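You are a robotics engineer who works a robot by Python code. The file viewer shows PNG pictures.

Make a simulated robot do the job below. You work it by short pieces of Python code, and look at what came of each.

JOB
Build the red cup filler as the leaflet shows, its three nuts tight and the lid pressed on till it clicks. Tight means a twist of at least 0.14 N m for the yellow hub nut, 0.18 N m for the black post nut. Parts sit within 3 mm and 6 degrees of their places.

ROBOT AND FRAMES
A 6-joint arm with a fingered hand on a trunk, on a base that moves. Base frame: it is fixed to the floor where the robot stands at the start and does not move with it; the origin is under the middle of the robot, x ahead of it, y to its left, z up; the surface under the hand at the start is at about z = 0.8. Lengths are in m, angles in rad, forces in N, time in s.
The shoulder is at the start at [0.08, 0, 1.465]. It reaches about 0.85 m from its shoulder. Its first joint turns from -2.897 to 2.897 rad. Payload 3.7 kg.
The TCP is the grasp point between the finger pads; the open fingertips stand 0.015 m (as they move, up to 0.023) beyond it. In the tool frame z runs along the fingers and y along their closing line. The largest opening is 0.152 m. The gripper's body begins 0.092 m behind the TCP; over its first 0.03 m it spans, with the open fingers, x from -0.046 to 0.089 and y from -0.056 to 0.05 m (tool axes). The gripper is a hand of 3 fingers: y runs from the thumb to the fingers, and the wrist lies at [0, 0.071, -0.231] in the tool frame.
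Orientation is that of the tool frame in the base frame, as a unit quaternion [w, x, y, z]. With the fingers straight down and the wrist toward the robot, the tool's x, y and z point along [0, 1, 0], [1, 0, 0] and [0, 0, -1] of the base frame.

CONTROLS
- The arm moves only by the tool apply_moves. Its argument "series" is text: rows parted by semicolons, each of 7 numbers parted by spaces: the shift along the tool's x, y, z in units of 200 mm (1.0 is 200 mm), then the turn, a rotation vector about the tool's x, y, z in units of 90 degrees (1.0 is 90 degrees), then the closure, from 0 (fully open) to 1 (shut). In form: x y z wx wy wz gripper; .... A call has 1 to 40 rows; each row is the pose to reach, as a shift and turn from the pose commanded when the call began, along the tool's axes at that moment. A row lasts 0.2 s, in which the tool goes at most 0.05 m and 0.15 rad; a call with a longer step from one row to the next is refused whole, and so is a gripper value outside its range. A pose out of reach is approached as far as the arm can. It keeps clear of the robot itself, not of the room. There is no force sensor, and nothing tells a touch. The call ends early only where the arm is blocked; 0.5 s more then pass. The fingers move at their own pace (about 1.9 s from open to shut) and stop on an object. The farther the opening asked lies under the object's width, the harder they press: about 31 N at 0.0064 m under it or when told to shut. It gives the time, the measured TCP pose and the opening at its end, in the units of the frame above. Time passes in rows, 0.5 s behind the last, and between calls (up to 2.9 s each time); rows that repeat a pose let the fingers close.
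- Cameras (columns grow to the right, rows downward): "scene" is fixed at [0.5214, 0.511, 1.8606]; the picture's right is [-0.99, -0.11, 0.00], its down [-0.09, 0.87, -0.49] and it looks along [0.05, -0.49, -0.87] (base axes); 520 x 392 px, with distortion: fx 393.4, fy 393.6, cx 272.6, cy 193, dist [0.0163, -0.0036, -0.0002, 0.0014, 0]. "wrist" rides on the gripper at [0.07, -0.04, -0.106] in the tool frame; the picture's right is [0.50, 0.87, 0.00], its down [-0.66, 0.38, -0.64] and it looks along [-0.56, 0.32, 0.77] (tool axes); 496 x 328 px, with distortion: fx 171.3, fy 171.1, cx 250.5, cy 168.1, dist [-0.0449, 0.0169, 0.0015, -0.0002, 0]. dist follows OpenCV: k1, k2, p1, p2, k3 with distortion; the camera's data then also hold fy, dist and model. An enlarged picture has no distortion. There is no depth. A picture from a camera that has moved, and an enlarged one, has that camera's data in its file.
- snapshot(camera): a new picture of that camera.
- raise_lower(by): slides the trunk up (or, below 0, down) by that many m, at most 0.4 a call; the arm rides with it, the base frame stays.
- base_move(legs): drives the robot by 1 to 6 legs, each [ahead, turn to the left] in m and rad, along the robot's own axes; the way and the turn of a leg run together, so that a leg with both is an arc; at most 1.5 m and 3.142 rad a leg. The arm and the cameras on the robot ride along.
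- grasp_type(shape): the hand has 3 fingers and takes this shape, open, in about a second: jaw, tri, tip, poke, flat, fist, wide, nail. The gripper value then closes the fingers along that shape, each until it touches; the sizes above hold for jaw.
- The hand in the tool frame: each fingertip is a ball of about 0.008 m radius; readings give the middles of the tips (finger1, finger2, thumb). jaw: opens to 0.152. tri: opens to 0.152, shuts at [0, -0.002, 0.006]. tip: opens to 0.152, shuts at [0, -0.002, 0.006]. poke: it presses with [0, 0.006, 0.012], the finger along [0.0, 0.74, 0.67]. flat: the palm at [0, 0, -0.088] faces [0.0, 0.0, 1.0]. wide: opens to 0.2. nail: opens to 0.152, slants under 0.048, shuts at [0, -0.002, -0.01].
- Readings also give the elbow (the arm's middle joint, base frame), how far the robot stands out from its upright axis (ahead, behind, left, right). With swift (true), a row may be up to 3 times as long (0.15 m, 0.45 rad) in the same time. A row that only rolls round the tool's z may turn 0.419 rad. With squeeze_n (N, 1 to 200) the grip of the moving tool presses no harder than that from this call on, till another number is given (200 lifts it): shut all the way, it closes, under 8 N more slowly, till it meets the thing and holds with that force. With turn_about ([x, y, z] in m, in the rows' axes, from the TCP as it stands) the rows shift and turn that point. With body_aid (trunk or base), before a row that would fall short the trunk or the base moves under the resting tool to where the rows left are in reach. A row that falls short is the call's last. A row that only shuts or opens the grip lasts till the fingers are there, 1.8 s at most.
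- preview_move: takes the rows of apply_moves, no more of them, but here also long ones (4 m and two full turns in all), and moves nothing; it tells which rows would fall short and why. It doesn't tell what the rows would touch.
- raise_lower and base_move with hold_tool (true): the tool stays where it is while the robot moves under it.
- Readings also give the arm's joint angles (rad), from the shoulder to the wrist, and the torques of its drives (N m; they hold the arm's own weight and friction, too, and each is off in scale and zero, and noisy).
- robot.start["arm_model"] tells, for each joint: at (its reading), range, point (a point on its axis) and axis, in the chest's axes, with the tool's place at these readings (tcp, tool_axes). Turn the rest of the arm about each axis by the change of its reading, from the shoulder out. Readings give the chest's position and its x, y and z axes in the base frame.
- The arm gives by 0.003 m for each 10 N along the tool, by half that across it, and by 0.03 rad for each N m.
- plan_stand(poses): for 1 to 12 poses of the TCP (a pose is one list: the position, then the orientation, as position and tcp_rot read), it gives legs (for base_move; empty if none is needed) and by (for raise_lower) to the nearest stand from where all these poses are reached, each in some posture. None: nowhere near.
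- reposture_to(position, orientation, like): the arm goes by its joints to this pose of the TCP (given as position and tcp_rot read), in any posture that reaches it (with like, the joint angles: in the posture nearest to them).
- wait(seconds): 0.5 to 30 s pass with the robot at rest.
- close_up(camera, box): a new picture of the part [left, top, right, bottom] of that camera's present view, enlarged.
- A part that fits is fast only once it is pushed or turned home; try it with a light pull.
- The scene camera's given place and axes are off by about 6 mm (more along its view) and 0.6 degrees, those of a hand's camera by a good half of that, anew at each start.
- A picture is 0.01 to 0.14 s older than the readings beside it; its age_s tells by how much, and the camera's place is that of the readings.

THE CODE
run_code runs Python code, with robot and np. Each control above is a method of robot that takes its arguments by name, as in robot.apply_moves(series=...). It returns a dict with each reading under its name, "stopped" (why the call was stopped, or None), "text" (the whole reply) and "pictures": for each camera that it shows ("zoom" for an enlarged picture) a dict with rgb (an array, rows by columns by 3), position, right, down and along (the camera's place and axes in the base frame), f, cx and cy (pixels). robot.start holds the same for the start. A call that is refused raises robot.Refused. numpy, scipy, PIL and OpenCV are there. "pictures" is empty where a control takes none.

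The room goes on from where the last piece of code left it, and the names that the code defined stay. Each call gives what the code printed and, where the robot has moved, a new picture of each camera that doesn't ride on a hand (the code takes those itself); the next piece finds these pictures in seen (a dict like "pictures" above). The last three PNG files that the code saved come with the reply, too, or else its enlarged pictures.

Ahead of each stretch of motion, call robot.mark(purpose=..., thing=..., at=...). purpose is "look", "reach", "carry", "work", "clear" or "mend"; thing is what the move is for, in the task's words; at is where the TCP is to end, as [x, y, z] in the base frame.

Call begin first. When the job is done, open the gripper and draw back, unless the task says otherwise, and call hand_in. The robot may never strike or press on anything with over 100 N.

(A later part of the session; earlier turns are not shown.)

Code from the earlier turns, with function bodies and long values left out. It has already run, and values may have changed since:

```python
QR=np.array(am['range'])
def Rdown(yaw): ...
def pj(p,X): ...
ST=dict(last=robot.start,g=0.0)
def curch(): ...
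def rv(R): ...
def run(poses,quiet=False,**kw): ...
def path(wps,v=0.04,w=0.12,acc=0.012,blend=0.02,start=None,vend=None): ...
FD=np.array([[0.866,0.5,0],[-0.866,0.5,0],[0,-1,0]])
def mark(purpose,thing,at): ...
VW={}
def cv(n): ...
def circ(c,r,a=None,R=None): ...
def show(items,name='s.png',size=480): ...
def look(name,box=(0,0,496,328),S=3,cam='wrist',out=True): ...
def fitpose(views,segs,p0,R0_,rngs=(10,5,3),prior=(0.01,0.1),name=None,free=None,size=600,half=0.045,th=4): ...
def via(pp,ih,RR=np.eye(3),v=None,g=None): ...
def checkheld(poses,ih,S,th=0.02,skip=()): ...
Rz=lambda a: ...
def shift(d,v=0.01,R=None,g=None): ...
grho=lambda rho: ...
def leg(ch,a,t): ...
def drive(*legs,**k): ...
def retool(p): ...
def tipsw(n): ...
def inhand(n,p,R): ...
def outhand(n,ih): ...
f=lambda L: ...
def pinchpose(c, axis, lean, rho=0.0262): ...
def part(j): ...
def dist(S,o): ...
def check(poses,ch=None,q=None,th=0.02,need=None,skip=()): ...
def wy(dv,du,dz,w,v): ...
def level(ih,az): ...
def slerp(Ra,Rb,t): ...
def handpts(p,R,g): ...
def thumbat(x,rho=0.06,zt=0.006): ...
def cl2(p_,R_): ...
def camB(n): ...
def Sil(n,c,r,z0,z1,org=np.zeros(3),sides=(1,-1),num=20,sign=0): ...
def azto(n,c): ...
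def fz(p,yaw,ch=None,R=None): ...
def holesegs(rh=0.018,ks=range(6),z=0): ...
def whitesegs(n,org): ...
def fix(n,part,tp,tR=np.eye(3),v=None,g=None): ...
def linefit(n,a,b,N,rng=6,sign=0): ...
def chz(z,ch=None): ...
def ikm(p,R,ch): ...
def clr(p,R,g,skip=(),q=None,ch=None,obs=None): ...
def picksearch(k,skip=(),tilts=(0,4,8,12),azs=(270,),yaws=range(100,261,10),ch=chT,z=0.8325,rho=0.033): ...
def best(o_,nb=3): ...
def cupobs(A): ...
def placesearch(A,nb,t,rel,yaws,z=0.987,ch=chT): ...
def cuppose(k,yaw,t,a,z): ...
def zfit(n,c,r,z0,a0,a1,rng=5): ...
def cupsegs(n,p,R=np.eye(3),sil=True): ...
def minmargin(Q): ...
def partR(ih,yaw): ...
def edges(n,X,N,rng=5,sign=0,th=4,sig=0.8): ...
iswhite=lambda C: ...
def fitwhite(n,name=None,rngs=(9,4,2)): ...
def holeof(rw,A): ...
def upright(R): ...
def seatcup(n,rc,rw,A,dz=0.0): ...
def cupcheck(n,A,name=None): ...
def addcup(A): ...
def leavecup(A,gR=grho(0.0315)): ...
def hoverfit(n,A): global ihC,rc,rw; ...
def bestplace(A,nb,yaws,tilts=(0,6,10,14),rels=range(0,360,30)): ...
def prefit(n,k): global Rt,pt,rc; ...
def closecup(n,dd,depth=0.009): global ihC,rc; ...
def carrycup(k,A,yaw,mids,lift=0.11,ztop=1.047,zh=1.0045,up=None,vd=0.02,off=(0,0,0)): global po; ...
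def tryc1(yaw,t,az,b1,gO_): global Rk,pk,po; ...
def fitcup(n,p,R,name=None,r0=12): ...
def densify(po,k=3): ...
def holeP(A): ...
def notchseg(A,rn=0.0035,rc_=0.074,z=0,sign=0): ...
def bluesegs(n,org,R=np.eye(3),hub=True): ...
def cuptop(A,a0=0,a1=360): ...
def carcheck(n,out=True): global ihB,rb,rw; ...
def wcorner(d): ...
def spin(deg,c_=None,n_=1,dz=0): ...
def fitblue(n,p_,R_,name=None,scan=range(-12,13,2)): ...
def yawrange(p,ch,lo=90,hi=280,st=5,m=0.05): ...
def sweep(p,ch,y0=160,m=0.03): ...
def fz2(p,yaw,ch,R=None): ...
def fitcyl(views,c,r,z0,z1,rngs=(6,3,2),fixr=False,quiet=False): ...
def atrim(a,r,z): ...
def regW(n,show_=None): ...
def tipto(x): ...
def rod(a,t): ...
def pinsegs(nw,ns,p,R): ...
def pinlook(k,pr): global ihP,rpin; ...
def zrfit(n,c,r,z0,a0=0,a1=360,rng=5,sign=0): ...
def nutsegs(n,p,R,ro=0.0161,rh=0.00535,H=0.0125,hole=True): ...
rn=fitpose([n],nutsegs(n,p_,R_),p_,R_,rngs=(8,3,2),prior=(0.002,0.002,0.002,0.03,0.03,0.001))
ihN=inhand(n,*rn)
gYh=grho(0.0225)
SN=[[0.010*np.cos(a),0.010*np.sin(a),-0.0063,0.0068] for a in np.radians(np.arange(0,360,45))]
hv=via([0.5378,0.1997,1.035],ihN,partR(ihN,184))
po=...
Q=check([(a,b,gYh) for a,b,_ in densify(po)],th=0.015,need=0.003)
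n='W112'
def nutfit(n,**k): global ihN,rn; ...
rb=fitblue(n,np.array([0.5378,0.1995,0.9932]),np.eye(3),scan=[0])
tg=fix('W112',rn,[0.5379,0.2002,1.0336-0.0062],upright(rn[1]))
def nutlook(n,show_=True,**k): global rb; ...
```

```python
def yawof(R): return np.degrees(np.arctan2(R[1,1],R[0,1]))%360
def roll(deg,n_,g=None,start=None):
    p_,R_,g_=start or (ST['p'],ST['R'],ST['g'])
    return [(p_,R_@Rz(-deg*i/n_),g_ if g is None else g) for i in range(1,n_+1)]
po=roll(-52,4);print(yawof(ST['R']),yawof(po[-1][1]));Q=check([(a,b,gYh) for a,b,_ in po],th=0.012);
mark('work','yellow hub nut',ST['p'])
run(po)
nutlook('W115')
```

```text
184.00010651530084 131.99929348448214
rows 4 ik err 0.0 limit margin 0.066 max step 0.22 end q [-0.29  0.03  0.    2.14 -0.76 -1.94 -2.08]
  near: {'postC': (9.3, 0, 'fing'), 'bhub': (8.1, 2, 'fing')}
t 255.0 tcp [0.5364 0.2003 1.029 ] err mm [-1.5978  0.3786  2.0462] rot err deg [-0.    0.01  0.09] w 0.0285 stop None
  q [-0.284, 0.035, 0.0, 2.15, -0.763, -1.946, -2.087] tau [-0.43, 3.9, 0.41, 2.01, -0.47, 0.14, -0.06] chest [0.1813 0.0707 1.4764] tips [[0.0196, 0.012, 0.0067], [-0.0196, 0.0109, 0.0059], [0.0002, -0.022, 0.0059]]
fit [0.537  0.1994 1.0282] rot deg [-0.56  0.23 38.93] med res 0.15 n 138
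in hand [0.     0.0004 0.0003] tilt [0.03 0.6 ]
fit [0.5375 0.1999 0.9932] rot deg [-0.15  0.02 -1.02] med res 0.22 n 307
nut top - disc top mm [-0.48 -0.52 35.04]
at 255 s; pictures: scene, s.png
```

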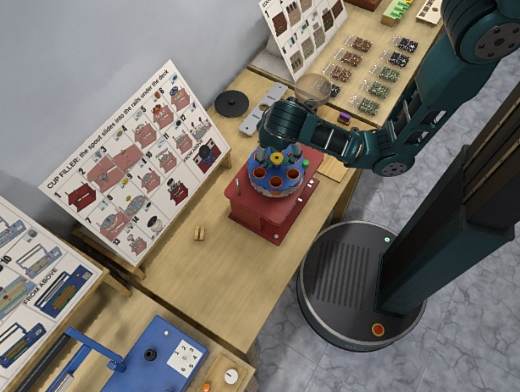

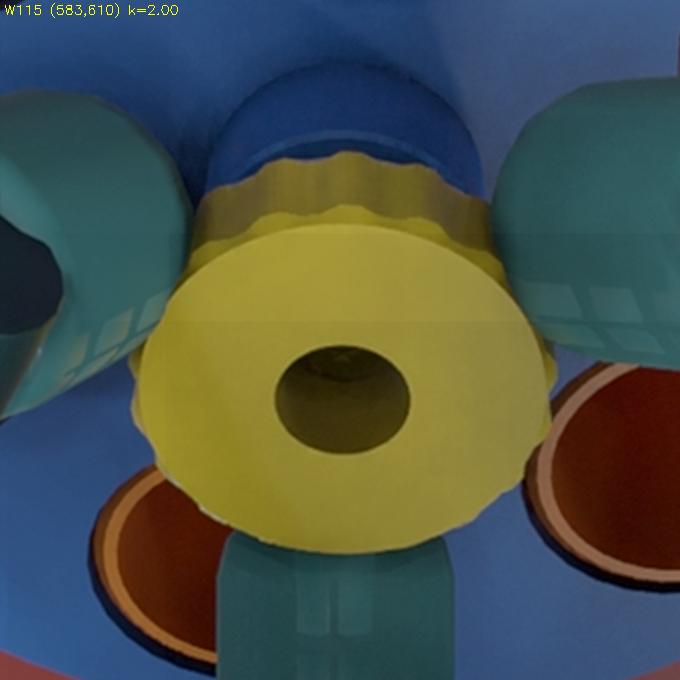

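```python
gRel=grho(0.0285)
p1=ST['p']+[0,0,0.001]
st=(p1,ST['R'],gRel)
run([(ST['p'],ST['R'],gRel),st]+roll(53,3,start=st))
n='W116';ihN=(ihN[0],ihN[1]);nutlook(n)
def hubgap(n,ro=0.0161,rh=0.00535):
    """nut top height with the nut assumed on the disc's axis"""
    c_=rb[0].copy();az=azto(n,c_);z=rn[0][2]
    return (zfit(n,c_,rh,z,0,360,5)[0]-rb[0][2])*1000
for n in ('W113','W114','W115','W116'):
    rb=fitblue(n,np.array([0.5378,0.1997,0.9930]),np.eye(3),scan=[0]);print(n,hubgap(n))
show([('W114',(583,610),170),('W116',(583,610),170)],'s.png',size=680)
```

```text
t 257.5 tcp [0.539  0.2011 1.0286] err mm [0.9784 1.2407 0.6462] rot err deg [-0.06 -0.2   0.05] w 0.0399 stop None
  q [-0.136, -0.103, 0.0, 2.302, -0.236, -1.529, -2.857] tau [0.6, 2.77, 0.13, 2.77, -0.19, 0.64, -0.05] chest [0.1816 0.0704 1.4763] tips [[0.0253, 0.0137, 0.0063], [-0.025, 0.0138, 0.0054], [-0.0001, -0.0293, 0.0055]]
fit [0.5378 0.2007 1.0277] rot deg [-0.08 -0.2  92.08] med res 0.15 n 130
in hand [-0.0002  0.0014  0.0004] tilt [-0.18 -0.08]
fit [0.5385 0.2008 0.9933] rot deg [-0.14 -0.15 -0.79] med res 0.21 n 328
nut top - disc top mm [-0.63 -0.05 34.31]
fit [0.5375 0.2005 0.9923] rot deg [-0.12 -0.07 -0.86] med res 0.21 n 345
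W113 34.880153390681954
fit [0.5382 0.2005 0.9927] rot deg [ 0.01 -0.06 -0.98] med res 0.22 n 345
W114 34.732513057064594
fit [0.5375 0.1999 0.9932] rot deg [-0.15  0.02 -1.02] med res 0.22 n 307
W115 34.13872436691467
fit [0.5385 0.2008 0.9933] rot deg [-0.14 -0.15 -0.79] med res 0.21 n 328
W116 34.661245055471525
at 258 s; pictures: scene, s.png
```

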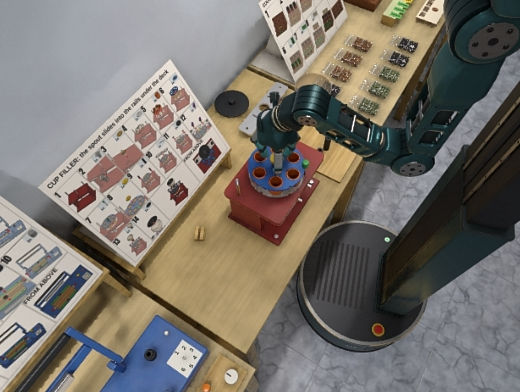

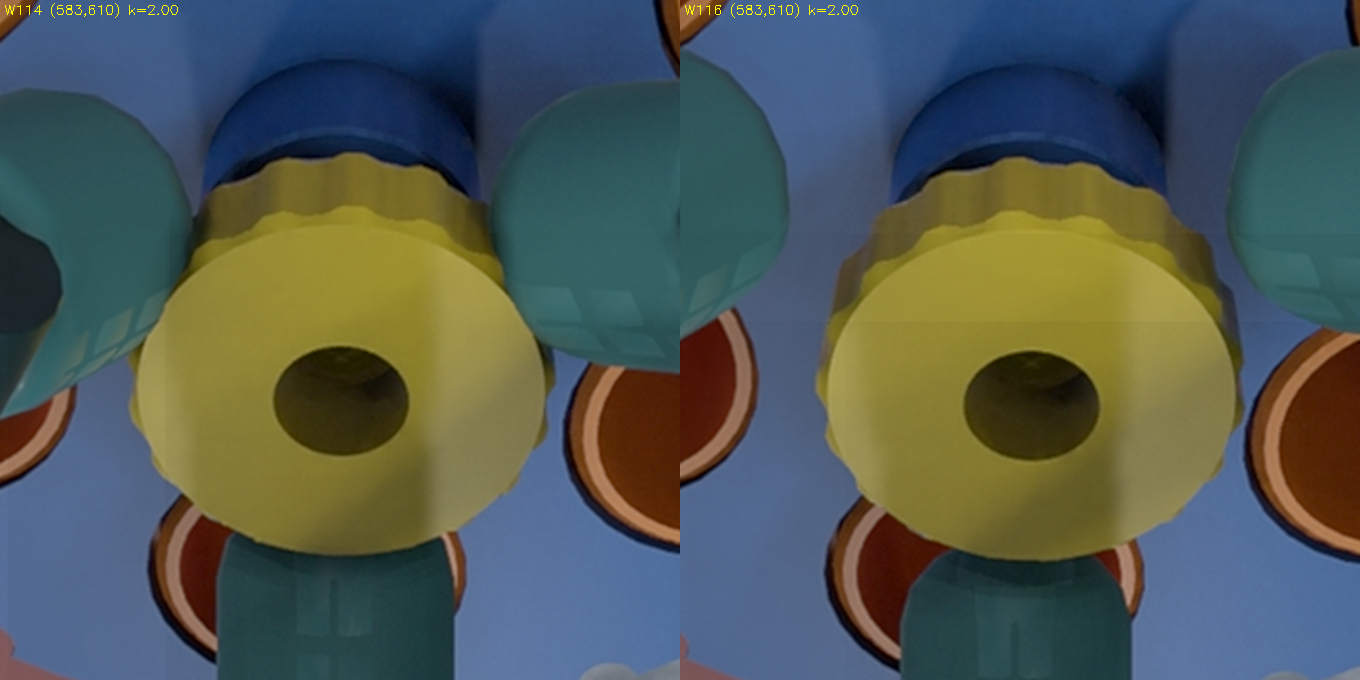

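```python
def crankrows(c_,ztop,R,rho,a0,turns,pitch,press=0.002,r=0.011,step=45,fi=2,eo=np.zeros(3)):
    off=R@(FD[fi]*(rho+0.0005)+[0,0,0.0145]);out=[]
    for i in range(int(round(turns*360/step))+1):
        a=np.radians(a0-i*step)
        out.append((np.r_[c_[0]+r*np.cos(a),c_[1]+r*np.sin(a),ztop-press-pitch*i*step/360]-off+eo,R,grho(rho)))
    return out
n='W116';pt,Rt=tipsw(n);EO=ST['p']-pt;print(EO)
NC=np.array([0.5378,0.2007]);ztop=1.0277
R165=Rdown(165)
cr=crankrows(NC,ztop,R165,0.0285,345,2,0.0015,eo=EO)
ap=path([(ST['p']+[0,0,0.018],Rdown(176),gRel,0.012),(cr[0][0]+[0,0,0.005],R165,gRel,0.015),(cr[0][0],R165,gRel,0.004)],v=0.015,w=0.14,blend=0.002)
Q=check(ap+cr[1:],th=0.015);print(minmargin(Q),len(ap),len(cr))
assert minmargin(Q)>0.03
mark('work','yellow hub nut',cr[-1][0])
run(ap+cr[1:])
look('W117',(130,30,370,230),S=5)
look('S117',(255,140,300,185),S=6,cam='scene')
```

```text
[-0.0012 -0.0007 -0.0001]
rows 21 ik err 1e-05 limit margin 0.179 max step 0.14 end q [-0.27 -0.09  0.    2.33 -0.51 -1.71 -2.5 ]
  near: {'postC': (3.7, 20, 'fing'), 'bhub': (13.9, 20, 'fing'), 'pinh': (11.8, 14, 'fing')}
0.17946578595830243 5 17
t 262.2 tcp [0.5161 0.2058 1.0378] err mm [-3.069   1.1504  0.7304] rot err deg [-0.18  0.15  0.  ] w 0.0376 stop None
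  q [-0.276, -0.087, 0.0, 2.33, -0.511, -1.719, -2.506] tau [1.23, 3.62, 0.46, 1.98, -0.9, 1.37, -0.17] chest [0.1788 0.0712 1.4767] tips [[0.0253, 0.0137, 0.0063], [-0.025, 0.0138, 0.0054], [-0.0001, -0.0201, 0.0035]]
at 262 s; pictures: scene, W117.png, S117.png
```

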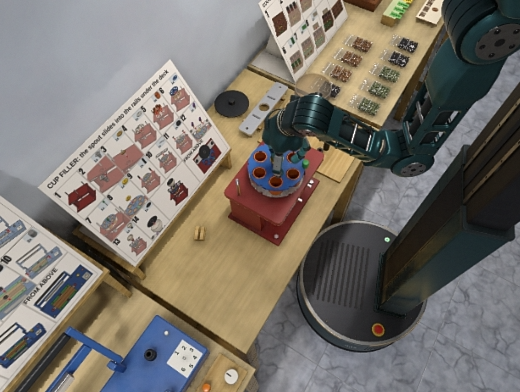

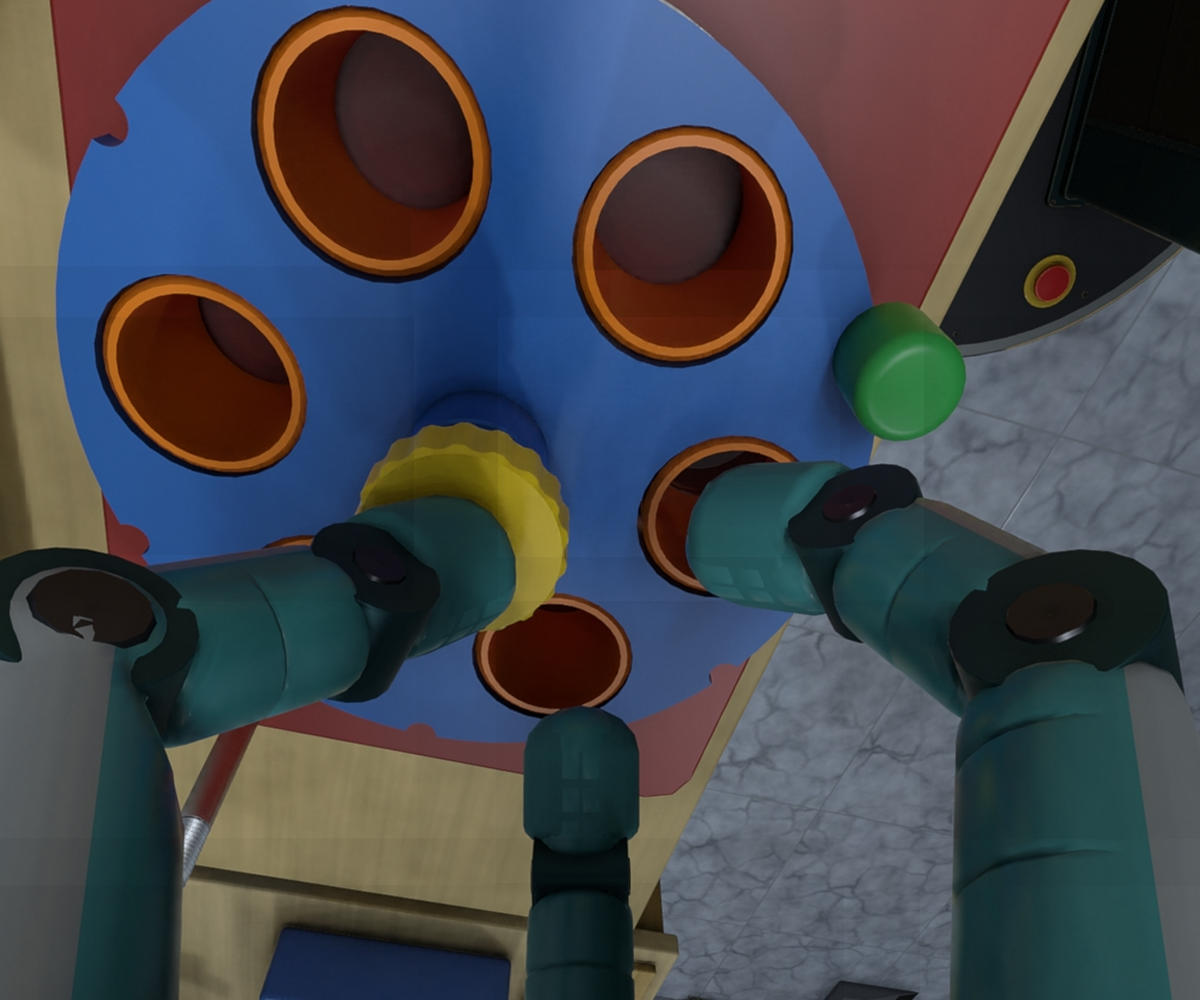

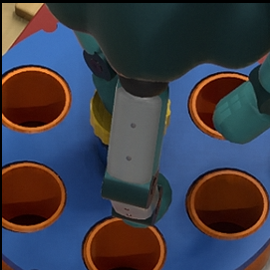

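```python
run(path([shift([-0.003,0.001,0.003],0.004),shift([-0.003,0.001,0.007],0.004)],v=0.004,blend=0))
n='W118';look(n,(130,30,370,230),S=5,out=False)
rb=fitblue(n,np.array([0.5378,0.1997,0.9930]),np.eye(3),scan=[0])
NCv=rb[0]+[-0.0005,-0.0002,0]
az=azto(n,NCv)
print(zfit(n,NCv,0.0161,1.027,az-110,az+20,10),rb[0][2])
show([(n,NCv+[0,0,0.03],0.03,[circ(NCv+[0,0,0.0344],0.0161)])],'s.png',size=700)
```

```text
t 263.3 tcp [0.5179 0.206  1.0434] err mm [ 1.6837  0.4109 -0.6696] rot err deg [-0.18  0.15  0.15] w 0.0472 stop None
  q [-0.284, -0.077, 0.0, 2.349, -0.517, -1.745, -2.517] tau [0.82, 3.79, 0.07, 2.49, -0.36, 0.54, -0.22] chest [0.1821 0.0704 1.4758] tips [[0.0253, 0.0137, 0.0063], [-0.025, 0.0138, 0.0054], [0.0, -0.0437, 0.0091]]
fit [0.5385 0.2004 0.9919] rot deg [-0.27 -0.   -0.85] med res 0.24 n 206
(np.float64(1.0269), np.float64(3.4), 38) 0.9918823772862034
at 263 s; pictures: scene, s.png
```

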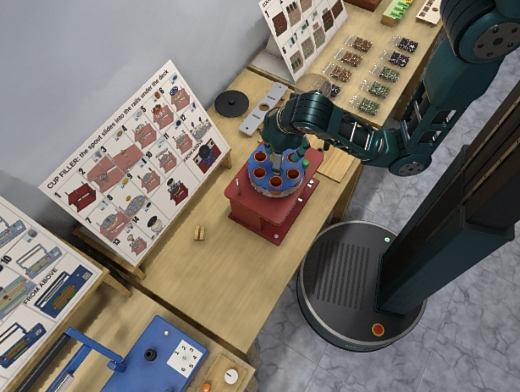

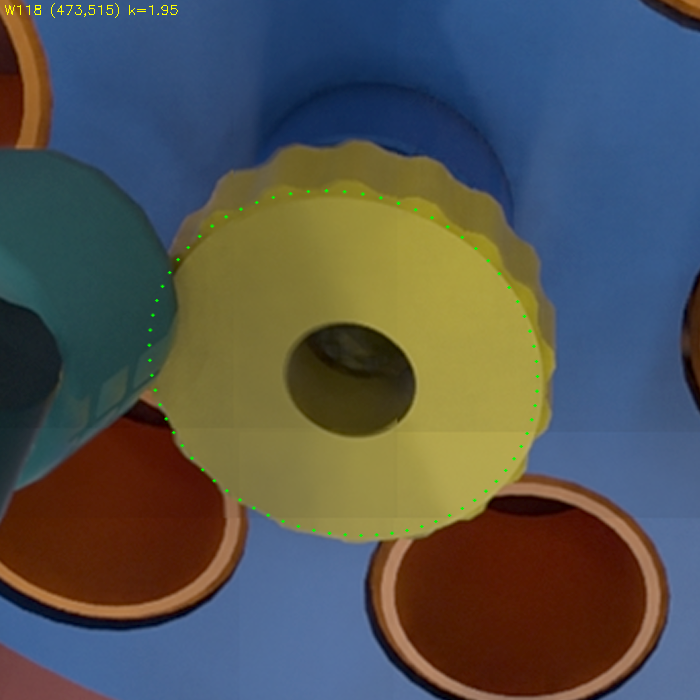

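```python
for back in (0.18,0.2,0.21,0.22,0.23,0.24):
    ch=leg(curch(),-back,0);s=sweep([0.538,0.2,1.025],ch,m=0.05)
    print(back,s,ikm(np.array([0.538,0.2,1.025]),Rdown(s[0]),ch)[0].round(2), 'sp',fz2([0.492,-0.04,0.865],130,ch))
```

```text
0.18 (104, 188) [-0.17  0.63  0.    1.21 -0.73 -1.93 -1.56] sp (1.18, 1.48)
0.2 (96, 188) [-0.16  0.74  0.    1.   -0.7  -1.93 -1.39] sp (1.18, 1.48)
0.21 (88, 188) [-0.15  0.83  0.    0.82 -0.65 -1.94 -1.23] sp (1.18, 1.48)
0.22 (72, 188) [-0.13  1.04  0.    0.36 -0.52 -1.88 -0.86] sp (1.18, 1.48)
0.23 (84, 188) [-0.14  1.01  0.    0.43 -0.6  -1.81 -1.05] sp (1.15, 1.48)
0.24 (92, 188) [-0.15  1.03  0.    0.39 -0.63 -1.72 -1.15] sp (1.15, 1.48)
at 263 s; pictures: none, as the robot has not moved
```

```python
mark('reach','yellow hub nut',[0.538,0.2,1.028])
run(path([(np.array([0.537,0.2,1.055]),None,gRel,0.015)],v=0.015))
r=drive((-0.215,0),hold_tool=True)
```

```text
t 264.5 tcp [0.5387 0.2008 1.0543] err mm [ 1.6892  0.7908 -0.7   ] rot err deg [-0.18  0.15  0.  ] w 0.0406 stop None
  q [-0.216, -0.016, 0.0, 2.328, -0.482, -1.758, -2.585] tau [-0.53, 3.97, 0.44, 2.55, -0.44, 0.58, -0.07] chest [0.1815 0.0715 1.4769] tips [[0.0253, 0.0137, 0.0063], [-0.025, 0.0138, 0.0054], [0.0, -0.0289, 0.0056]]
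t 269.5 tcp [0.5388 0.2012 1.0544] err mm [ 1.8354  1.1891 -0.6   ] rot err deg [-0.18  0.15  0.15] w 0.0406 stop None
  q [-0.115, 0.545, 0.0, 1.478, -0.422, -1.459, -2.532] tau [0.46, 11.26, 0.52, 3.36, -0.36, 0.49, -0.16] chest [-0.0242  0.0061  1.476 ] tips [[0.0253, 0.0137, 0.0063], [-0.025, 0.0138, 0.0054], [0.0, -0.0289, 0.0056]]
[-0.0196, 0.0185, -0.121] [-0.0194, 0.0157, 1.476] [[0.9927, -0.1206, -0.0003], [0.1206, 0.9927, 0.0], [0.0003, -0.0001, 1.0]]
at 269 s; pictures: scene
```

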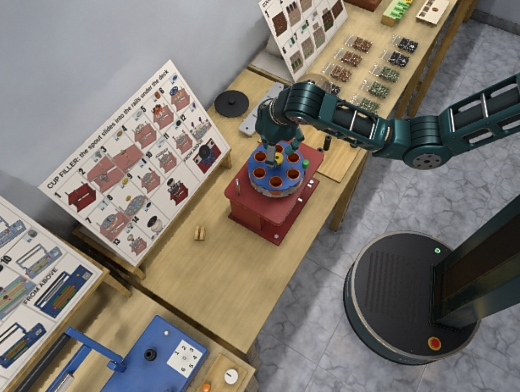

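```python
n='W119';look(n,(130,30,370,230),S=5,out=False)
rb=fitblue(n,np.array([0.5378,0.1997,0.9930]),np.eye(3),scan=[0])
p_=rb[0]+[-0.0005,0,0.0345]
rn=fitpose([n],nutsegs(n,p_,np.eye(3)),p_,np.eye(3),rngs=(8,3,2),prior=(0.002,0.002,0.002,0.03,0.03,0.001),name='fp.png',half=0.03);print((rn[0]-rb[0])*1000)
pt,Rt=tipsw(n);print(pt,ST['p'],np.degrees(rv(ST['R']@Rdown(165).T)))
for z in (1.028,1.02):
    print(sweep([0.538,0.2,z],curch(),m=0.05))
    for y in (100,92,88,84,80): 
        q,m=ikm(np.array([0.538,0.2,z]),Rdown(y),curch());print(y,q.round(2),round(m,3))
```

```text
fit [0.5384 0.2002 0.9931] rot deg [-0.07 -0.06 -0.93] med res 0.2 n 348
fit [0.538  0.1998 1.0278] rot deg [-0.57 -0.23 -0.  ] med res 0.13 n 128
[-0.4034 -0.3858 34.7167]
[0.538  0.2004 1.0542] [0.537 0.2   1.055] [0. 0. 0.]
(80, 188)
100 [-0.15  0.79  0.    0.91 -0.7  -1.86 -1.43] 0.151
92 [-0.15  0.83  0.    0.82 -0.67 -1.9  -1.29] 0.104
88 [-0.14  0.86  0.    0.77 -0.65 -1.92 -1.22] 0.084
84 [-0.14  0.88  0.    0.71 -0.62 -1.94 -1.14] 0.068
80 [-0.13  0.91  0.    0.66 -0.6  -1.95 -1.07] 0.055
(68, 188)
100 [-0.15  0.79  0.    0.88 -0.69 -1.83 -1.41] 0.175
92 [-0.15  0.84  0.    0.78 -0.66 -1.88 -1.27] 0.131
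88 [-0.14  0.86  0.    0.73 -0.64 -1.89 -1.19] 0.113
84 [-0.14  0.89  0.    0.67 -0.62 -1.91 -1.12] 0.098
80 [-0.13  0.92  0.    0.61 -0.59 -1.92 -1.04] 0.089
at 269 s; pictures: fp.png
```

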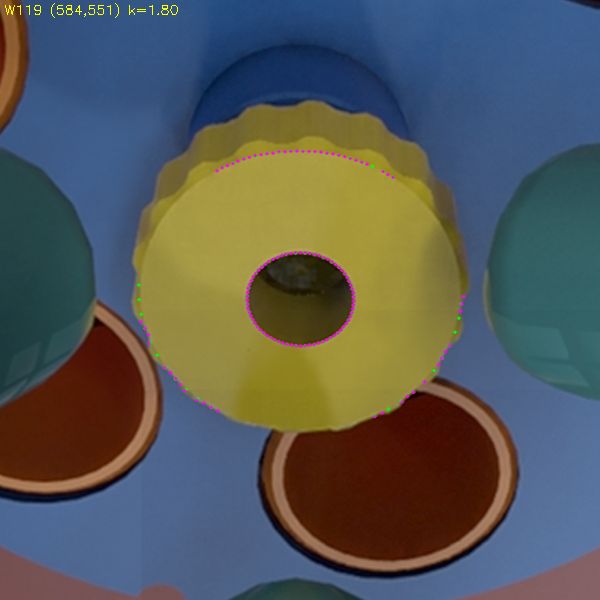

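```python
import inspect
nutlook('W120')
print(rn[0], rb[0])
p=look('W120f',S=2)
print(sweep((0.537,0.2,1.028),curch(),m=0.06), sweep((0.537,0.2,1.02),curch(),m=0.06), sweep((0.537,0.2,1.02),curch(),m=0.03))
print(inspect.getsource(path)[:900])
```

```text
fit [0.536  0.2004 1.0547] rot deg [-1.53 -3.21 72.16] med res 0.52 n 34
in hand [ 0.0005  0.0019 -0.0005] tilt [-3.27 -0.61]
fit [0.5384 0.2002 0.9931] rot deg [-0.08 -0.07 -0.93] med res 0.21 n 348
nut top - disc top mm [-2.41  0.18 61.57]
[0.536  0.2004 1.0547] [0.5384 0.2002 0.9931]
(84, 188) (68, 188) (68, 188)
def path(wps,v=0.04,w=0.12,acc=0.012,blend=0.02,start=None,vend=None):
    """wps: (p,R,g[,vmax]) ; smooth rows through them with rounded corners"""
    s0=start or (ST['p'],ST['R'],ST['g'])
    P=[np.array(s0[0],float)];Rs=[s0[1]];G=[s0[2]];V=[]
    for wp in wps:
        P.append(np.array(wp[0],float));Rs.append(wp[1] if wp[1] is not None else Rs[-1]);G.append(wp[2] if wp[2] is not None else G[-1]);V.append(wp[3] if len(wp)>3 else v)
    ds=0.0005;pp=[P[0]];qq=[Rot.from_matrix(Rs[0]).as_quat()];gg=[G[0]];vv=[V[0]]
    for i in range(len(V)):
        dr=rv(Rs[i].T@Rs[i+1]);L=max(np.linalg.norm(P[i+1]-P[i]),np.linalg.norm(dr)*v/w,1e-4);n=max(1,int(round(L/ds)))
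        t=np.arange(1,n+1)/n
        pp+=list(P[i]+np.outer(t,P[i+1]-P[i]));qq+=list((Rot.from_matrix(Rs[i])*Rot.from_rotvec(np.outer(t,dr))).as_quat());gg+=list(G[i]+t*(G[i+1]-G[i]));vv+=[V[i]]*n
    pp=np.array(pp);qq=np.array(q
at 269 s; pictures: s.png, W120f.png
```

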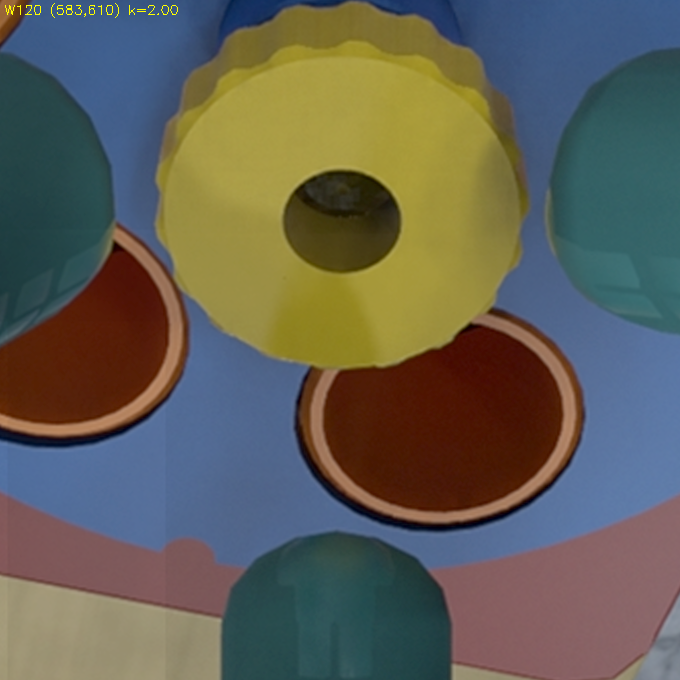

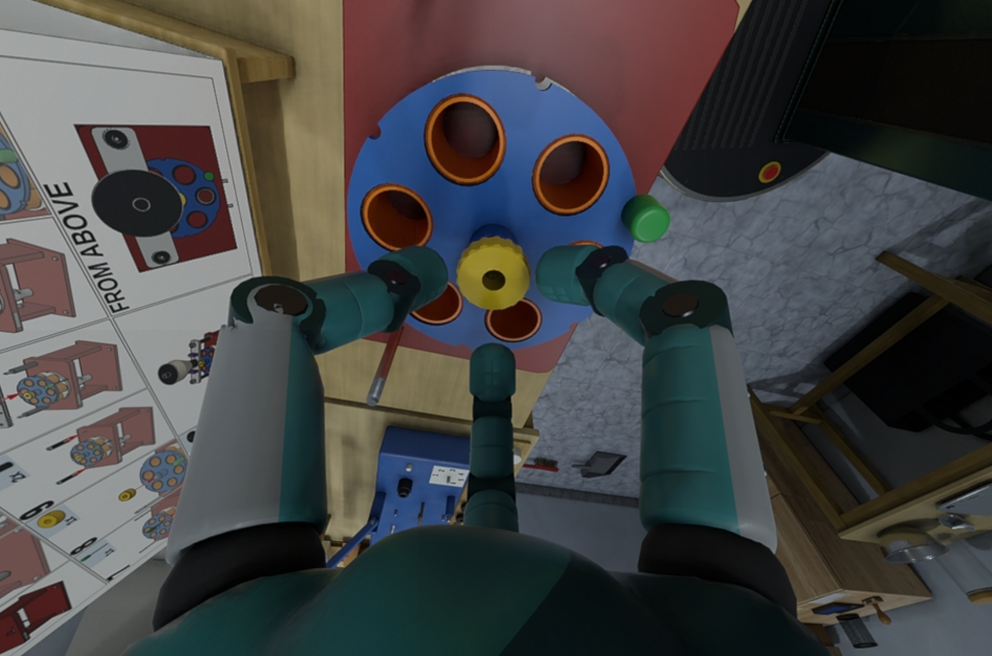

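```python
import io,contextlib
def nutB(n,z0,c=(0.5384,0.2002),show_=True,take=True,**k):
    global rn,rb
    if take: look(n,(130,30,370,230),S=5,out=False)
    with contextlib.redirect_stdout(io.StringIO()):
        rb=fitblue(n,np.array([0.5378,0.1997,0.9930]),np.eye(3),scan=[0])
    p_=rb[0]+[0,0,z0];R_=np.eye(3)
    rn=fitpose([n],nutsegs(n,p_,R_,**k),p_,R_,rngs=(10,4,2),prior=(0.0003,0.0003,0.003,0.01,0.01,0.001),name='s.png' if show_ else None,half=0.03,size=700)
    print(n,'nut-disc mm',((rn[0]-rb[0])*1000).round(2),'disc',rb[0],'disc yaw',np.degrees(rv(rb[1]))[2].round(2))
    return rn[0][2]-rb[0][2]
nutB('W120',0.0346,take=False)
```

```text
fit [0.5379 0.2001 1.0275] rot deg [-0.18 -0.11 -0.  ] med res 0.12 n 128
W120 nut-disc mm [-0.46 -0.16 34.33] disc [0.5384 0.2002 0.9931] disc yaw -0.93
at 269 s; pictures: s.png
```

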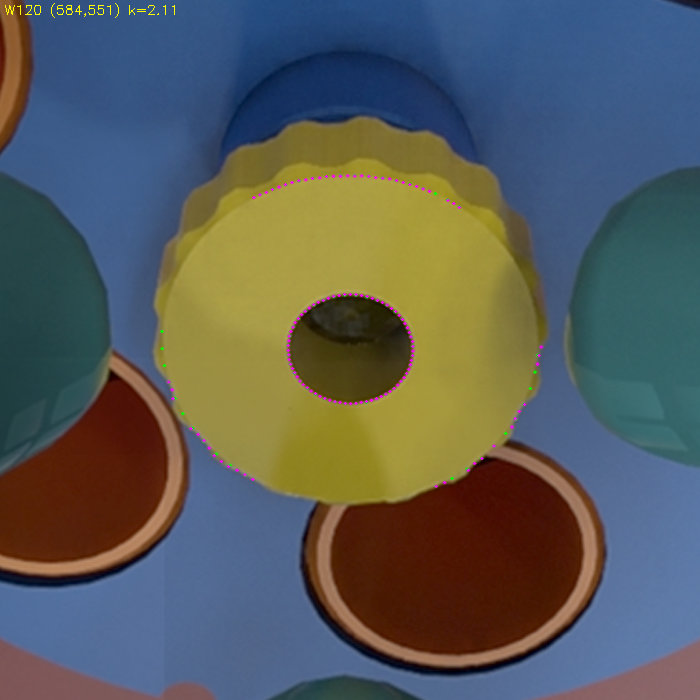

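```python
PN=np.array([0.5370,0.1999,1.0275])
ps=path([(PN+[0,0,0.008],Rdown(184),gRel),(PN,Rdown(186),gRel,0.012)],v=0.02,w=0.13,blend=0.004)
Q=check(ps,skip=('white','bhub','posts'));print(minmargin(Q),len(ps))
mark('reach','yellow hub nut',PN)
run(ps)
look('W121',(130,30,370,230),S=5,out=False)
print('true tcp',tipsw('W121')[0])
nutB('W121',0.0343,take=False)
```

```text
rows 5 ik err 0.0 limit margin 0.117 max step 0.1 end q [-0.06  0.48  0.    1.48 -0.18 -1.29 -2.88]
  near: {'postC': (14.5, 4, 'fing')}
0.11715276696840915 5
t 270.9 tcp [0.5372 0.2007 1.0259] err mm [ 0.2087  0.7564 -1.6   ] rot err deg [0.06 0.1  0.2 ] w 0.0406 stop None
  q [-0.063, 0.485, 0.0, 1.475, -0.176, -1.285, -2.883] tau [0.23, 10.71, 0.33, 3.35, -0.21, 0.64, -0.13] chest [-0.0243  0.0061  1.476 ] tips [[0.0253, 0.0137, 0.0063], [-0.025, 0.0138, 0.0054], [0.0, -0.0289, 0.0056]]
true tcp [0.5379 0.2002 1.0256]
fit [0.5372 0.2004 1.0264] rot deg [ 0.25 -0.23  0.  ] med res 0.12 n 133
W121 nut-disc mm [-0.66 -0.16 34.13] disc [0.5378 0.2005 0.9923] disc yaw -0.85
at 271 s; pictures: scene, s.png
```

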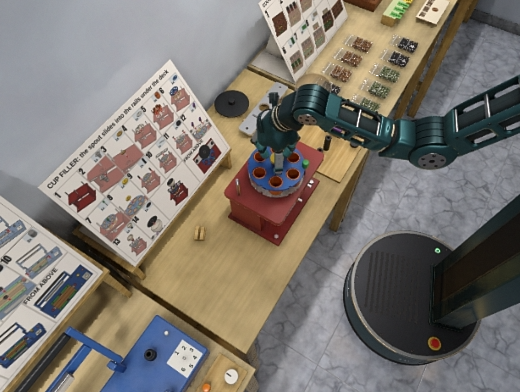

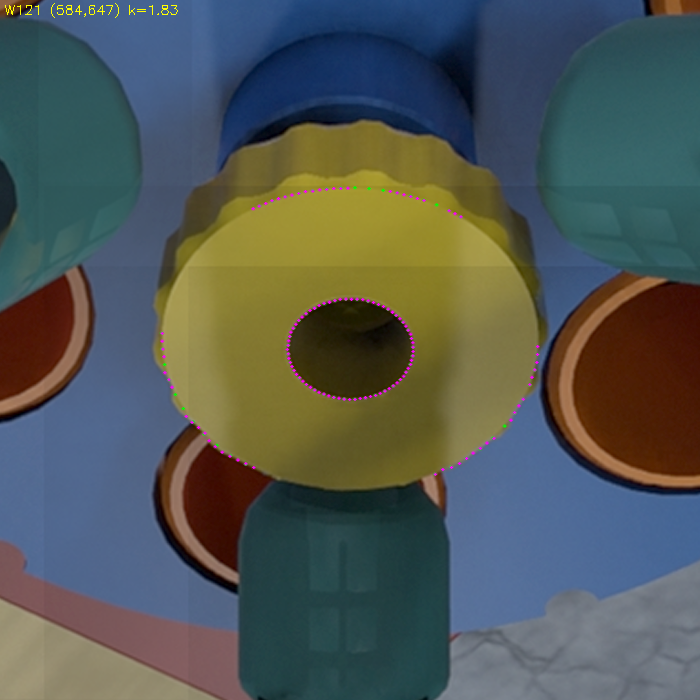

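```python
gSh=grho(0.017)
def stroke(p,y0=186,dy=100,dz=0.0,n=5,back=True,pnext=None,sq=6,hold=2):
    R0_=Rdown(y0);R1=Rdown(y0-dy)
    ps=[(p,R0_,gSh)]*hold
    ps+=[(p-[0,0,dz*i/n],Rdown(y0-dy*i/n),gSh) for i in range(1,n+1)]
    p1=p-[0,0,dz]
    ps+=[(p1,R1,gRel)]
    if back:
        ps+=[(p1,Rdown(y0-dy+dy*i/5),gRel) for i in range(1,6)]
    return ps
PN=ST['p']+[-0.0005,0.0001,0]
ps=stroke(PN,dz=0.001,n=12,back=False)[:-1]
Q=check(ps,skip=('white','bhub','posts'));print(minmargin(Q),len(ps))
mark('work','yellow hub nut',PN)
run(ps,squeeze_n=6)
nutB('W122',0.034)
print('true tcp',tipsw('W122')[0])
```

```text
rows 14 ik err 1e-05 limit margin 0.074 max step 0.16 end q [-0.14  0.86  0.    0.75 -0.64 -1.93 -1.18]
  near: {'postC': (2.6, 4, 'fing')}
0.07380815985350897 14
t 274.4 tcp [0.5369 0.2002 1.0255] err mm [ 0.381   0.1741 -1.    ] rot err deg [-0.38  0.16  0.13] w 0.0299 stop None
  q [-0.148, 0.871, 0.0, 0.733, -0.641, -1.93, -1.173] tau [-1.1, 12.93, 0.44, 2.32, -0.06, -0.27, -0.18] chest [-0.0214  0.0054  1.4763] tips [[0.0191, 0.0103, 0.0061], [-0.0206, 0.0115, 0.0072], [-0.0001, -0.0227, 0.0065]]
fit [0.5375 0.1997 1.0274] rot deg [-0.18  0.22  0.  ] med res 0.14 n 136
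W122 nut-disc mm [-0.33 -0.34 34.02] disc [0.5378 0.2001 0.9934] disc yaw -0.84
true tcp [0.5367 0.2003 1.0258]
at 274 s; pictures: scene, s.png
```

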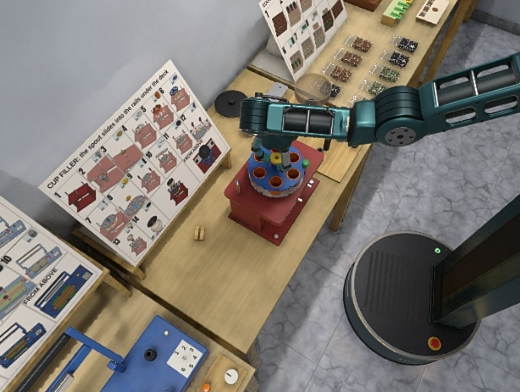

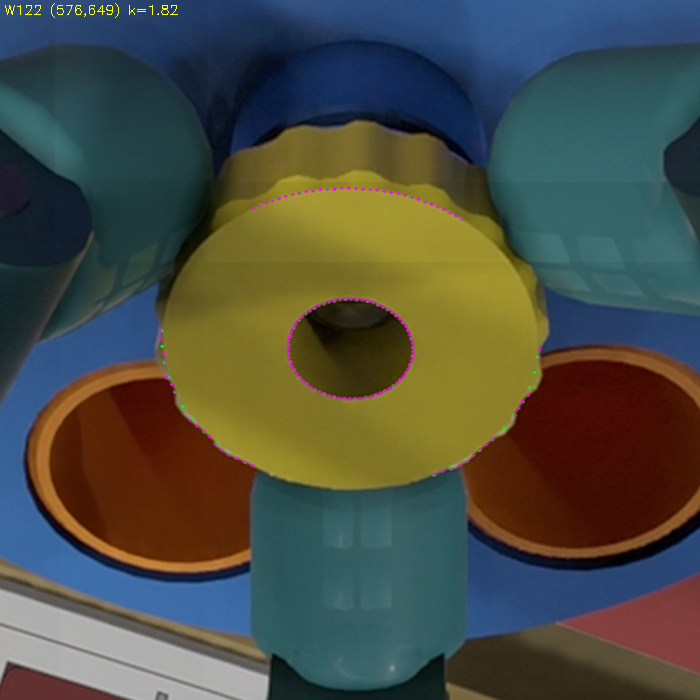

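```python
p1=ST['p'].copy()
ps=[(p1,ST['R'],gRel)]+[(p1,Rdown(86+20*i),gRel) for i in range(1,6)]
run(ps)
nutB('W123',0.034)
print('true tcp',tipsw('W123')[0])
```

```text
t 277.0 tcp [0.5368 0.2004 1.0259] err mm [ 0.297   0.3556 -0.6   ] rot err deg [-0.31 -0.09  0.13] w 0.0405 stop None
  q [-0.066, 0.483, 0.0, 1.477, -0.185, -1.285, -2.883] tau [-0.48, 10.91, -0.08, 3.17, -0.24, 0.47, -0.14] chest [-0.0214  0.0056  1.4765] tips [[0.0241, 0.0137, 0.0063], [-0.0252, 0.0132, 0.0054], [-0.0006, -0.0277, 0.0061]]
fit [0.5374 0.2003 1.0261] rot deg [-0.   -0.13  0.  ] med res 0.13 n 136
W123 nut-disc mm [-0.57 -0.07 33.75] disc [0.538  0.2004 0.9924] disc yaw -0.78
true tcp [0.5376 0.1999 1.0255]
at 277 s; pictures: scene, s.png
```

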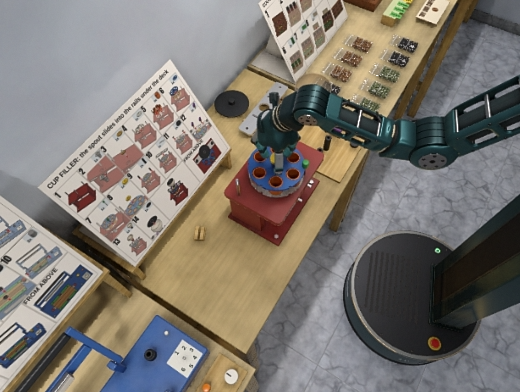

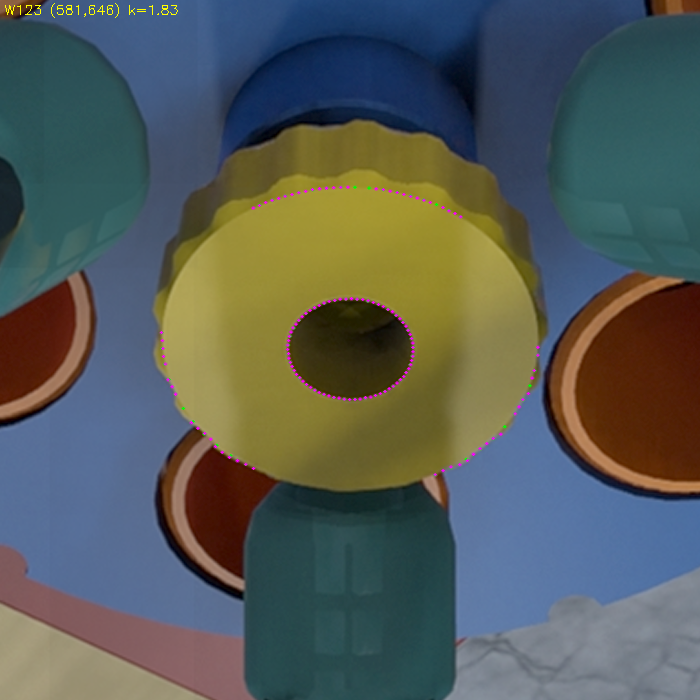

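```python
for z in (1.027,1.025,1.023,1.021,1.019):
    print(z,[(y,round(ikm(np.array([0.5365,0.2,z]),Rdown(y),curch())[1],3)) for y in (66,70,74,78,82,86,186,190,193)])
print(QR)
```

```text
1.027 [(66, np.float64(0.025)), (70, np.float64(0.019)), (74, np.float64(0.022)), (78, np.float64(0.031)), (82, np.float64(0.044)), (86, np.float64(0.061)), (186, np.float64(0.12)), (190, np.float64(0.043)), (193, -1)]
1.025 [(66, np.float64(0.039)), (70, np.float64(0.03)), (74, np.float64(0.031)), (78, np.float64(0.039)), (82, np.float64(0.051)), (86, np.float64(0.067)), (186, np.float64(0.122)), (190, np.float64(0.044)), (193, -1)]
1.023 [(66, np.float64(0.054)), (70, np.float64(0.041)), (74, np.float64(0.041)), (78, np.float64(0.047)), (82, np.float64(0.059)), (86, np.float64(0.074)), (186, np.float64(0.123)), (190, np.float64(0.045)), (193, -1)]
1.021 [(66, np.float64(0.071)), (70, np.float64(0.053)), (74, np.float64(0.05)), (78, np.float64(0.056)), (82, np.float64(0.066)), (86, np.float64(0.082)), (186, np.float64(0.124)), (190, np.float64(0.046)), (193, -1)]
1.019 [(66, np.float64(0.091)), (70, np.float64(0.065)), (74, np.float64(0.06)), (78, np.float64(0.064)), (82, np.float64(0.074)), (86, np.float64(0.089)), (186, np.float64(0.125)), (190, np.float64(0.047)), (193, -1)]
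[[-2.8623  2.8623]
 [-1.1519  2.1642]
 [ 0.      0.    ]
 [ 0.0349  2.5656]
 [-2.8623  2.8623]
 [-2.0071  0.9599]
 [-3.002   3.002 ]]
at 277 s; pictures: none, as the robot has not moved
```

```python
def strokes(k,y0=186,dy=104,dz=0.0004,sq=6,p=None):
    p=ST['p'].copy() if p is None else np.array(p,float);ps=[]
    for j in range(k):
        p=p-[0,0,dz]
        ps+=[(p,Rdown(y0),ST['g'] if False else grho(0.0245)),(p,Rdown(y0),gSh)]
        ps+=[(p,Rdown(y0-dy*i/5),gSh) for i in range(1,6)]
        ps+=[(p,Rdown(y0-dy),gRel)]
        ps+=[(p,Rdown(y0-dy+dy*i/5),gRel) for i in range(1,6)]
    return ps
ps=strokes(3,dz=0.0004)
Q=check(ps,skip=('white','bhub','posts'));print(minmargin(Q),len(ps))
mark('work','yellow hub nut',ps[-1][0])
run(ps,squeeze_n=6)
nutB('W124',0.0326)
print('true tcp',tipsw('W124')[0])
```

```text
rows 39 ik err 2e-05 limit margin 0.047 max step 0.39 end q [-0.06  0.47  0.    1.49 -0.18 -1.28 -2.88]
  near: {'postC': (2.3, 28, 'fing')}
0.04712279157130306 39
t 289.4 tcp [0.5387 0.1999 1.025 ] err mm [ 2.1623 -0.1032 -0.3   ] rot err deg [-0.11 -0.2  -0.12] w 0.0418 stop None
  q [-0.065, 0.478, 0.0, 1.48, -0.185, -1.279, -2.878] tau [-0.95, 10.28, 0.21, 3.7, -0.28, 0.52, -0.09] chest [-0.0214  0.0056  1.4765] tips [[0.0254, 0.0148, 0.0058], [-0.0247, 0.0139, 0.0066], [0.0004, -0.0287, 0.0054]]
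fit [0.5379 0.2003 1.0254] rot deg [ 0.13 -0.17  0.  ] med res 0.1 n 133
W124 nut-disc mm [-0.58 -0.11 32.44] disc [0.5384 0.2004 0.993 ] disc yaw -0.88
true tcp [0.5375 0.1993 1.0246]
at 289 s; pictures: scene, s.png
```

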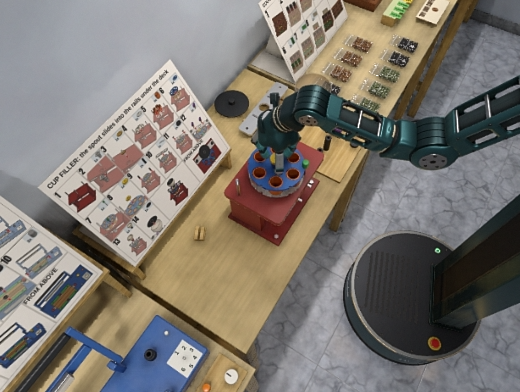

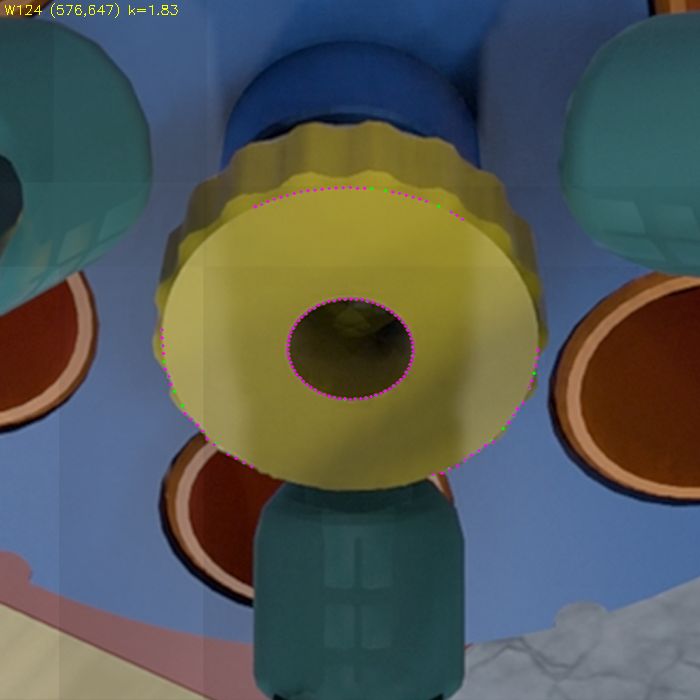

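```python
for dy in (108,116,118):
    ps=strokes(3,dy=dy,dz=dy/360*0.0015)
    Q=check(ps,skip=('white','posts','postC'));print(minmargin(Q),len(ps))
    assert minmargin(Q)>0.03
    mark('work','yellow hub nut',ps[-1][0])
    r=run(ps,squeeze_n=6)
    if r['stopped']: break
    z=nutB('W125',ps[-1][0][2]-0.9930+0.0002)
    print('true tcp',tipsw('W125')[0])
```

```text
rows 39 ik err 1e-05 limit margin 0.039 max step 0.4 end q [-0.06  0.47  0.    1.48 -0.18 -1.28 -2.88]
  near: {'bhub': (1.8, 28, 'fing'), 'pinh': (19.7, 36, 'fing')}
0.03910072036378698 39
t 301.5 tcp [0.5366 0.1999 1.0246] err mm [ 0.06   -0.0847  0.65  ] rot err deg [-0.41 -0.03  0.29] w 0.0413 stop None
  q [-0.066, 0.482, 0.0, 1.47, -0.183, -1.278, -2.885] tau [0.23, 10.37, 0.01, 2.65, -0.23, 0.55, -0.11] chest [-0.0215  0.0051  1.4765] tips [[0.0257, 0.014, 0.0062], [-0.0248, 0.014, 0.0053], [0.0004, -0.0287, 0.0054]]
fit [0.5374 0.2002 1.0251] rot deg [ 0.08 -0.12  0.  ] med res 0.14 n 131
W125 nut-disc mm [-0.58 -0.01 31.1 ] disc [0.538  0.2002 0.994 ] disc yaw -0.79
true tcp [0.5371 0.1999 1.0247]
rows 39 ik err 1e-05 limit margin 0.041 max step 0.44 end q [-0.06  0.47  0.    1.48 -0.18 -1.28 -2.88]
  near: {'bhub': (0.5, 28, 'fing'), 'pinh': (19.3, 36, 'fing')}
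0.04080200178436533 39
t 314.2 tcp [0.5361 0.1999 1.0231] err mm [-0.387  -0.0712  0.6   ] rot err deg [-0.17 -0.3   0.61] w 0.0409 stop None
  q [-0.065, 0.473, 0.0, 1.478, -0.178, -1.271, -2.887] tau [0.87, 10.13, 0.4, 3.69, -0.24, 0.62, -0.05] chest [-0.0214  0.0052  1.4765] tips [[0.0257, 0.014, 0.0062], [-0.0248, 0.014, 0.0053], [0.0002, -0.0282, 0.0061]]
fit [0.5376 0.1999 1.0226] rot deg [ 0.05 -0.12 -0.  ] med res 0.14 n 135
W125 nut-disc mm [-0.56 -0.05 29.77] disc [0.5381 0.1999 0.9928] disc yaw -0.85
true tcp [0.5367 0.1991 1.0221]
rows 39 ik err 2e-05 limit margin 0.053 max step 0.45 end q [-0.06  0.47  0.    1.47 -0.18 -1.27 -2.88]
  near: {'bhub': (-0.8, 28, 'fing'), 'pinh': (18.4, 37, 'fing')}
0.0526949884094603 39
t 327.8 tcp [0.5366 0.2017 1.021 ] err mm [ 0.1138  1.7034 -0.025 ] rot err deg [-0.01 -0.26  0.04] w 0.0413 stop None
  q [-0.066, 0.476, 0.0, 1.468, -0.185, -1.265, -2.876] tau [-0.28, 9.91, 0.34, 3.07, -0.32, 0.48, -0.14] chest [-0.0213  0.0051  1.4765] tips [[0.0239, 0.0142, 0.0061], [-0.0235, 0.0147, 0.0066], [-0.0004, -0.0297, 0.0065]]
fit [0.537  0.2006 1.0213] rot deg [-0.02 -0.12 -0.  ] med res 0.15 n 134
W125 nut-disc mm [-0.54 -0.11 28.59] disc [0.5375 0.2007 0.9927] disc yaw -0.83
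true tcp [0.5368 0.2006 1.0205]
at 328 s; pictures: scene, s.png
```

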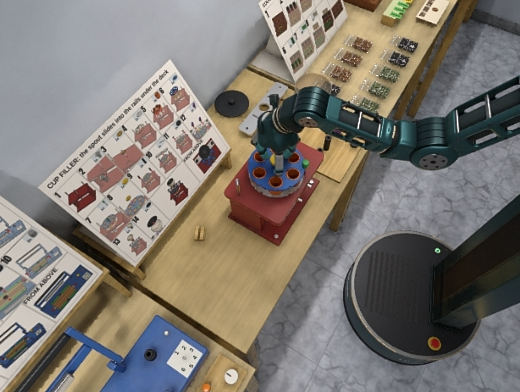

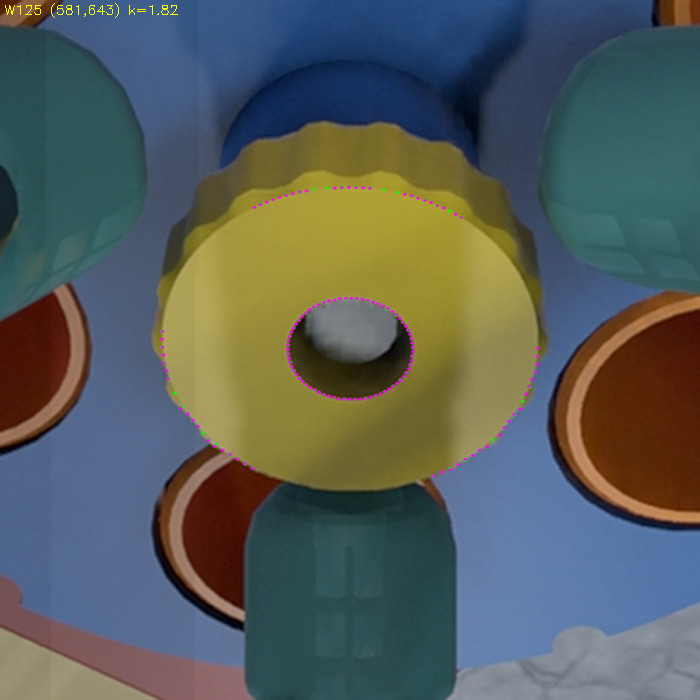

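```python
from scipy.ndimage import map_coordinates
def unwrapnut(n,p,r0=0.0150,r1=0.0185,dz=-0.001,span=75):
    az=azto(n,p) if False else np.degrees(np.arctan2(*(camB(n)-p)[[1,0]]))
    A=np.arange(round(az)-span,round(az)+span,0.25);rr=np.linspace(r0,r1,60)
    X=p+np.stack([np.outer(rr,np.cos(np.radians(A))),np.outer(rr,np.sin(np.radians(A))),np.full((len(rr),len(A)),dz)],-1)
    U=pj(cv(n),X.reshape(-1,3));im=VW[n]['rgb'].astype(float)
    I=np.stack([map_coordinates(im[...,c],[U[:,1],U[:,0]],order=1) for c in range(3)],-1).reshape(len(rr),len(A),3)
    return A,rr,I
A,rr,I=unwrapnut('W125',rn[0])
from PIL import Image
Image.fromarray(np.clip(I*1.3,0,255).astype(np.uint8)).resize((1200,240)).save('u.png')
s=I[20:36,:,1].mean(0);s=s-np.convolve(np.pad(s,40,'edge'),np.ones(81)/81,'valid')
print([(N,round(abs((s*np.exp(-1j*N*np.radians(A))).mean()),2)) for N in range(14,30)])
```

```text
[(14, np.float64(2.61)), (15, np.float64(1.51)), (16, np.float64(2.83)), (17, np.float64(7.58)), (18, np.float64(9.41)), (19, np.float64(7.17)), (20, np.float64(2.93)), (21, np.float64(0.24)), (22, np.float64(0.86)), (23, np.float64(0.4)), (24, np.float64(0.62)), (25, np.float64(0.2)), (26, np.float64(0.37)), (27, np.float64(0.36)), (28, np.float64(0.13)), (29, np.float64(0.45))]
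at 328 s; pictures: u.png
```

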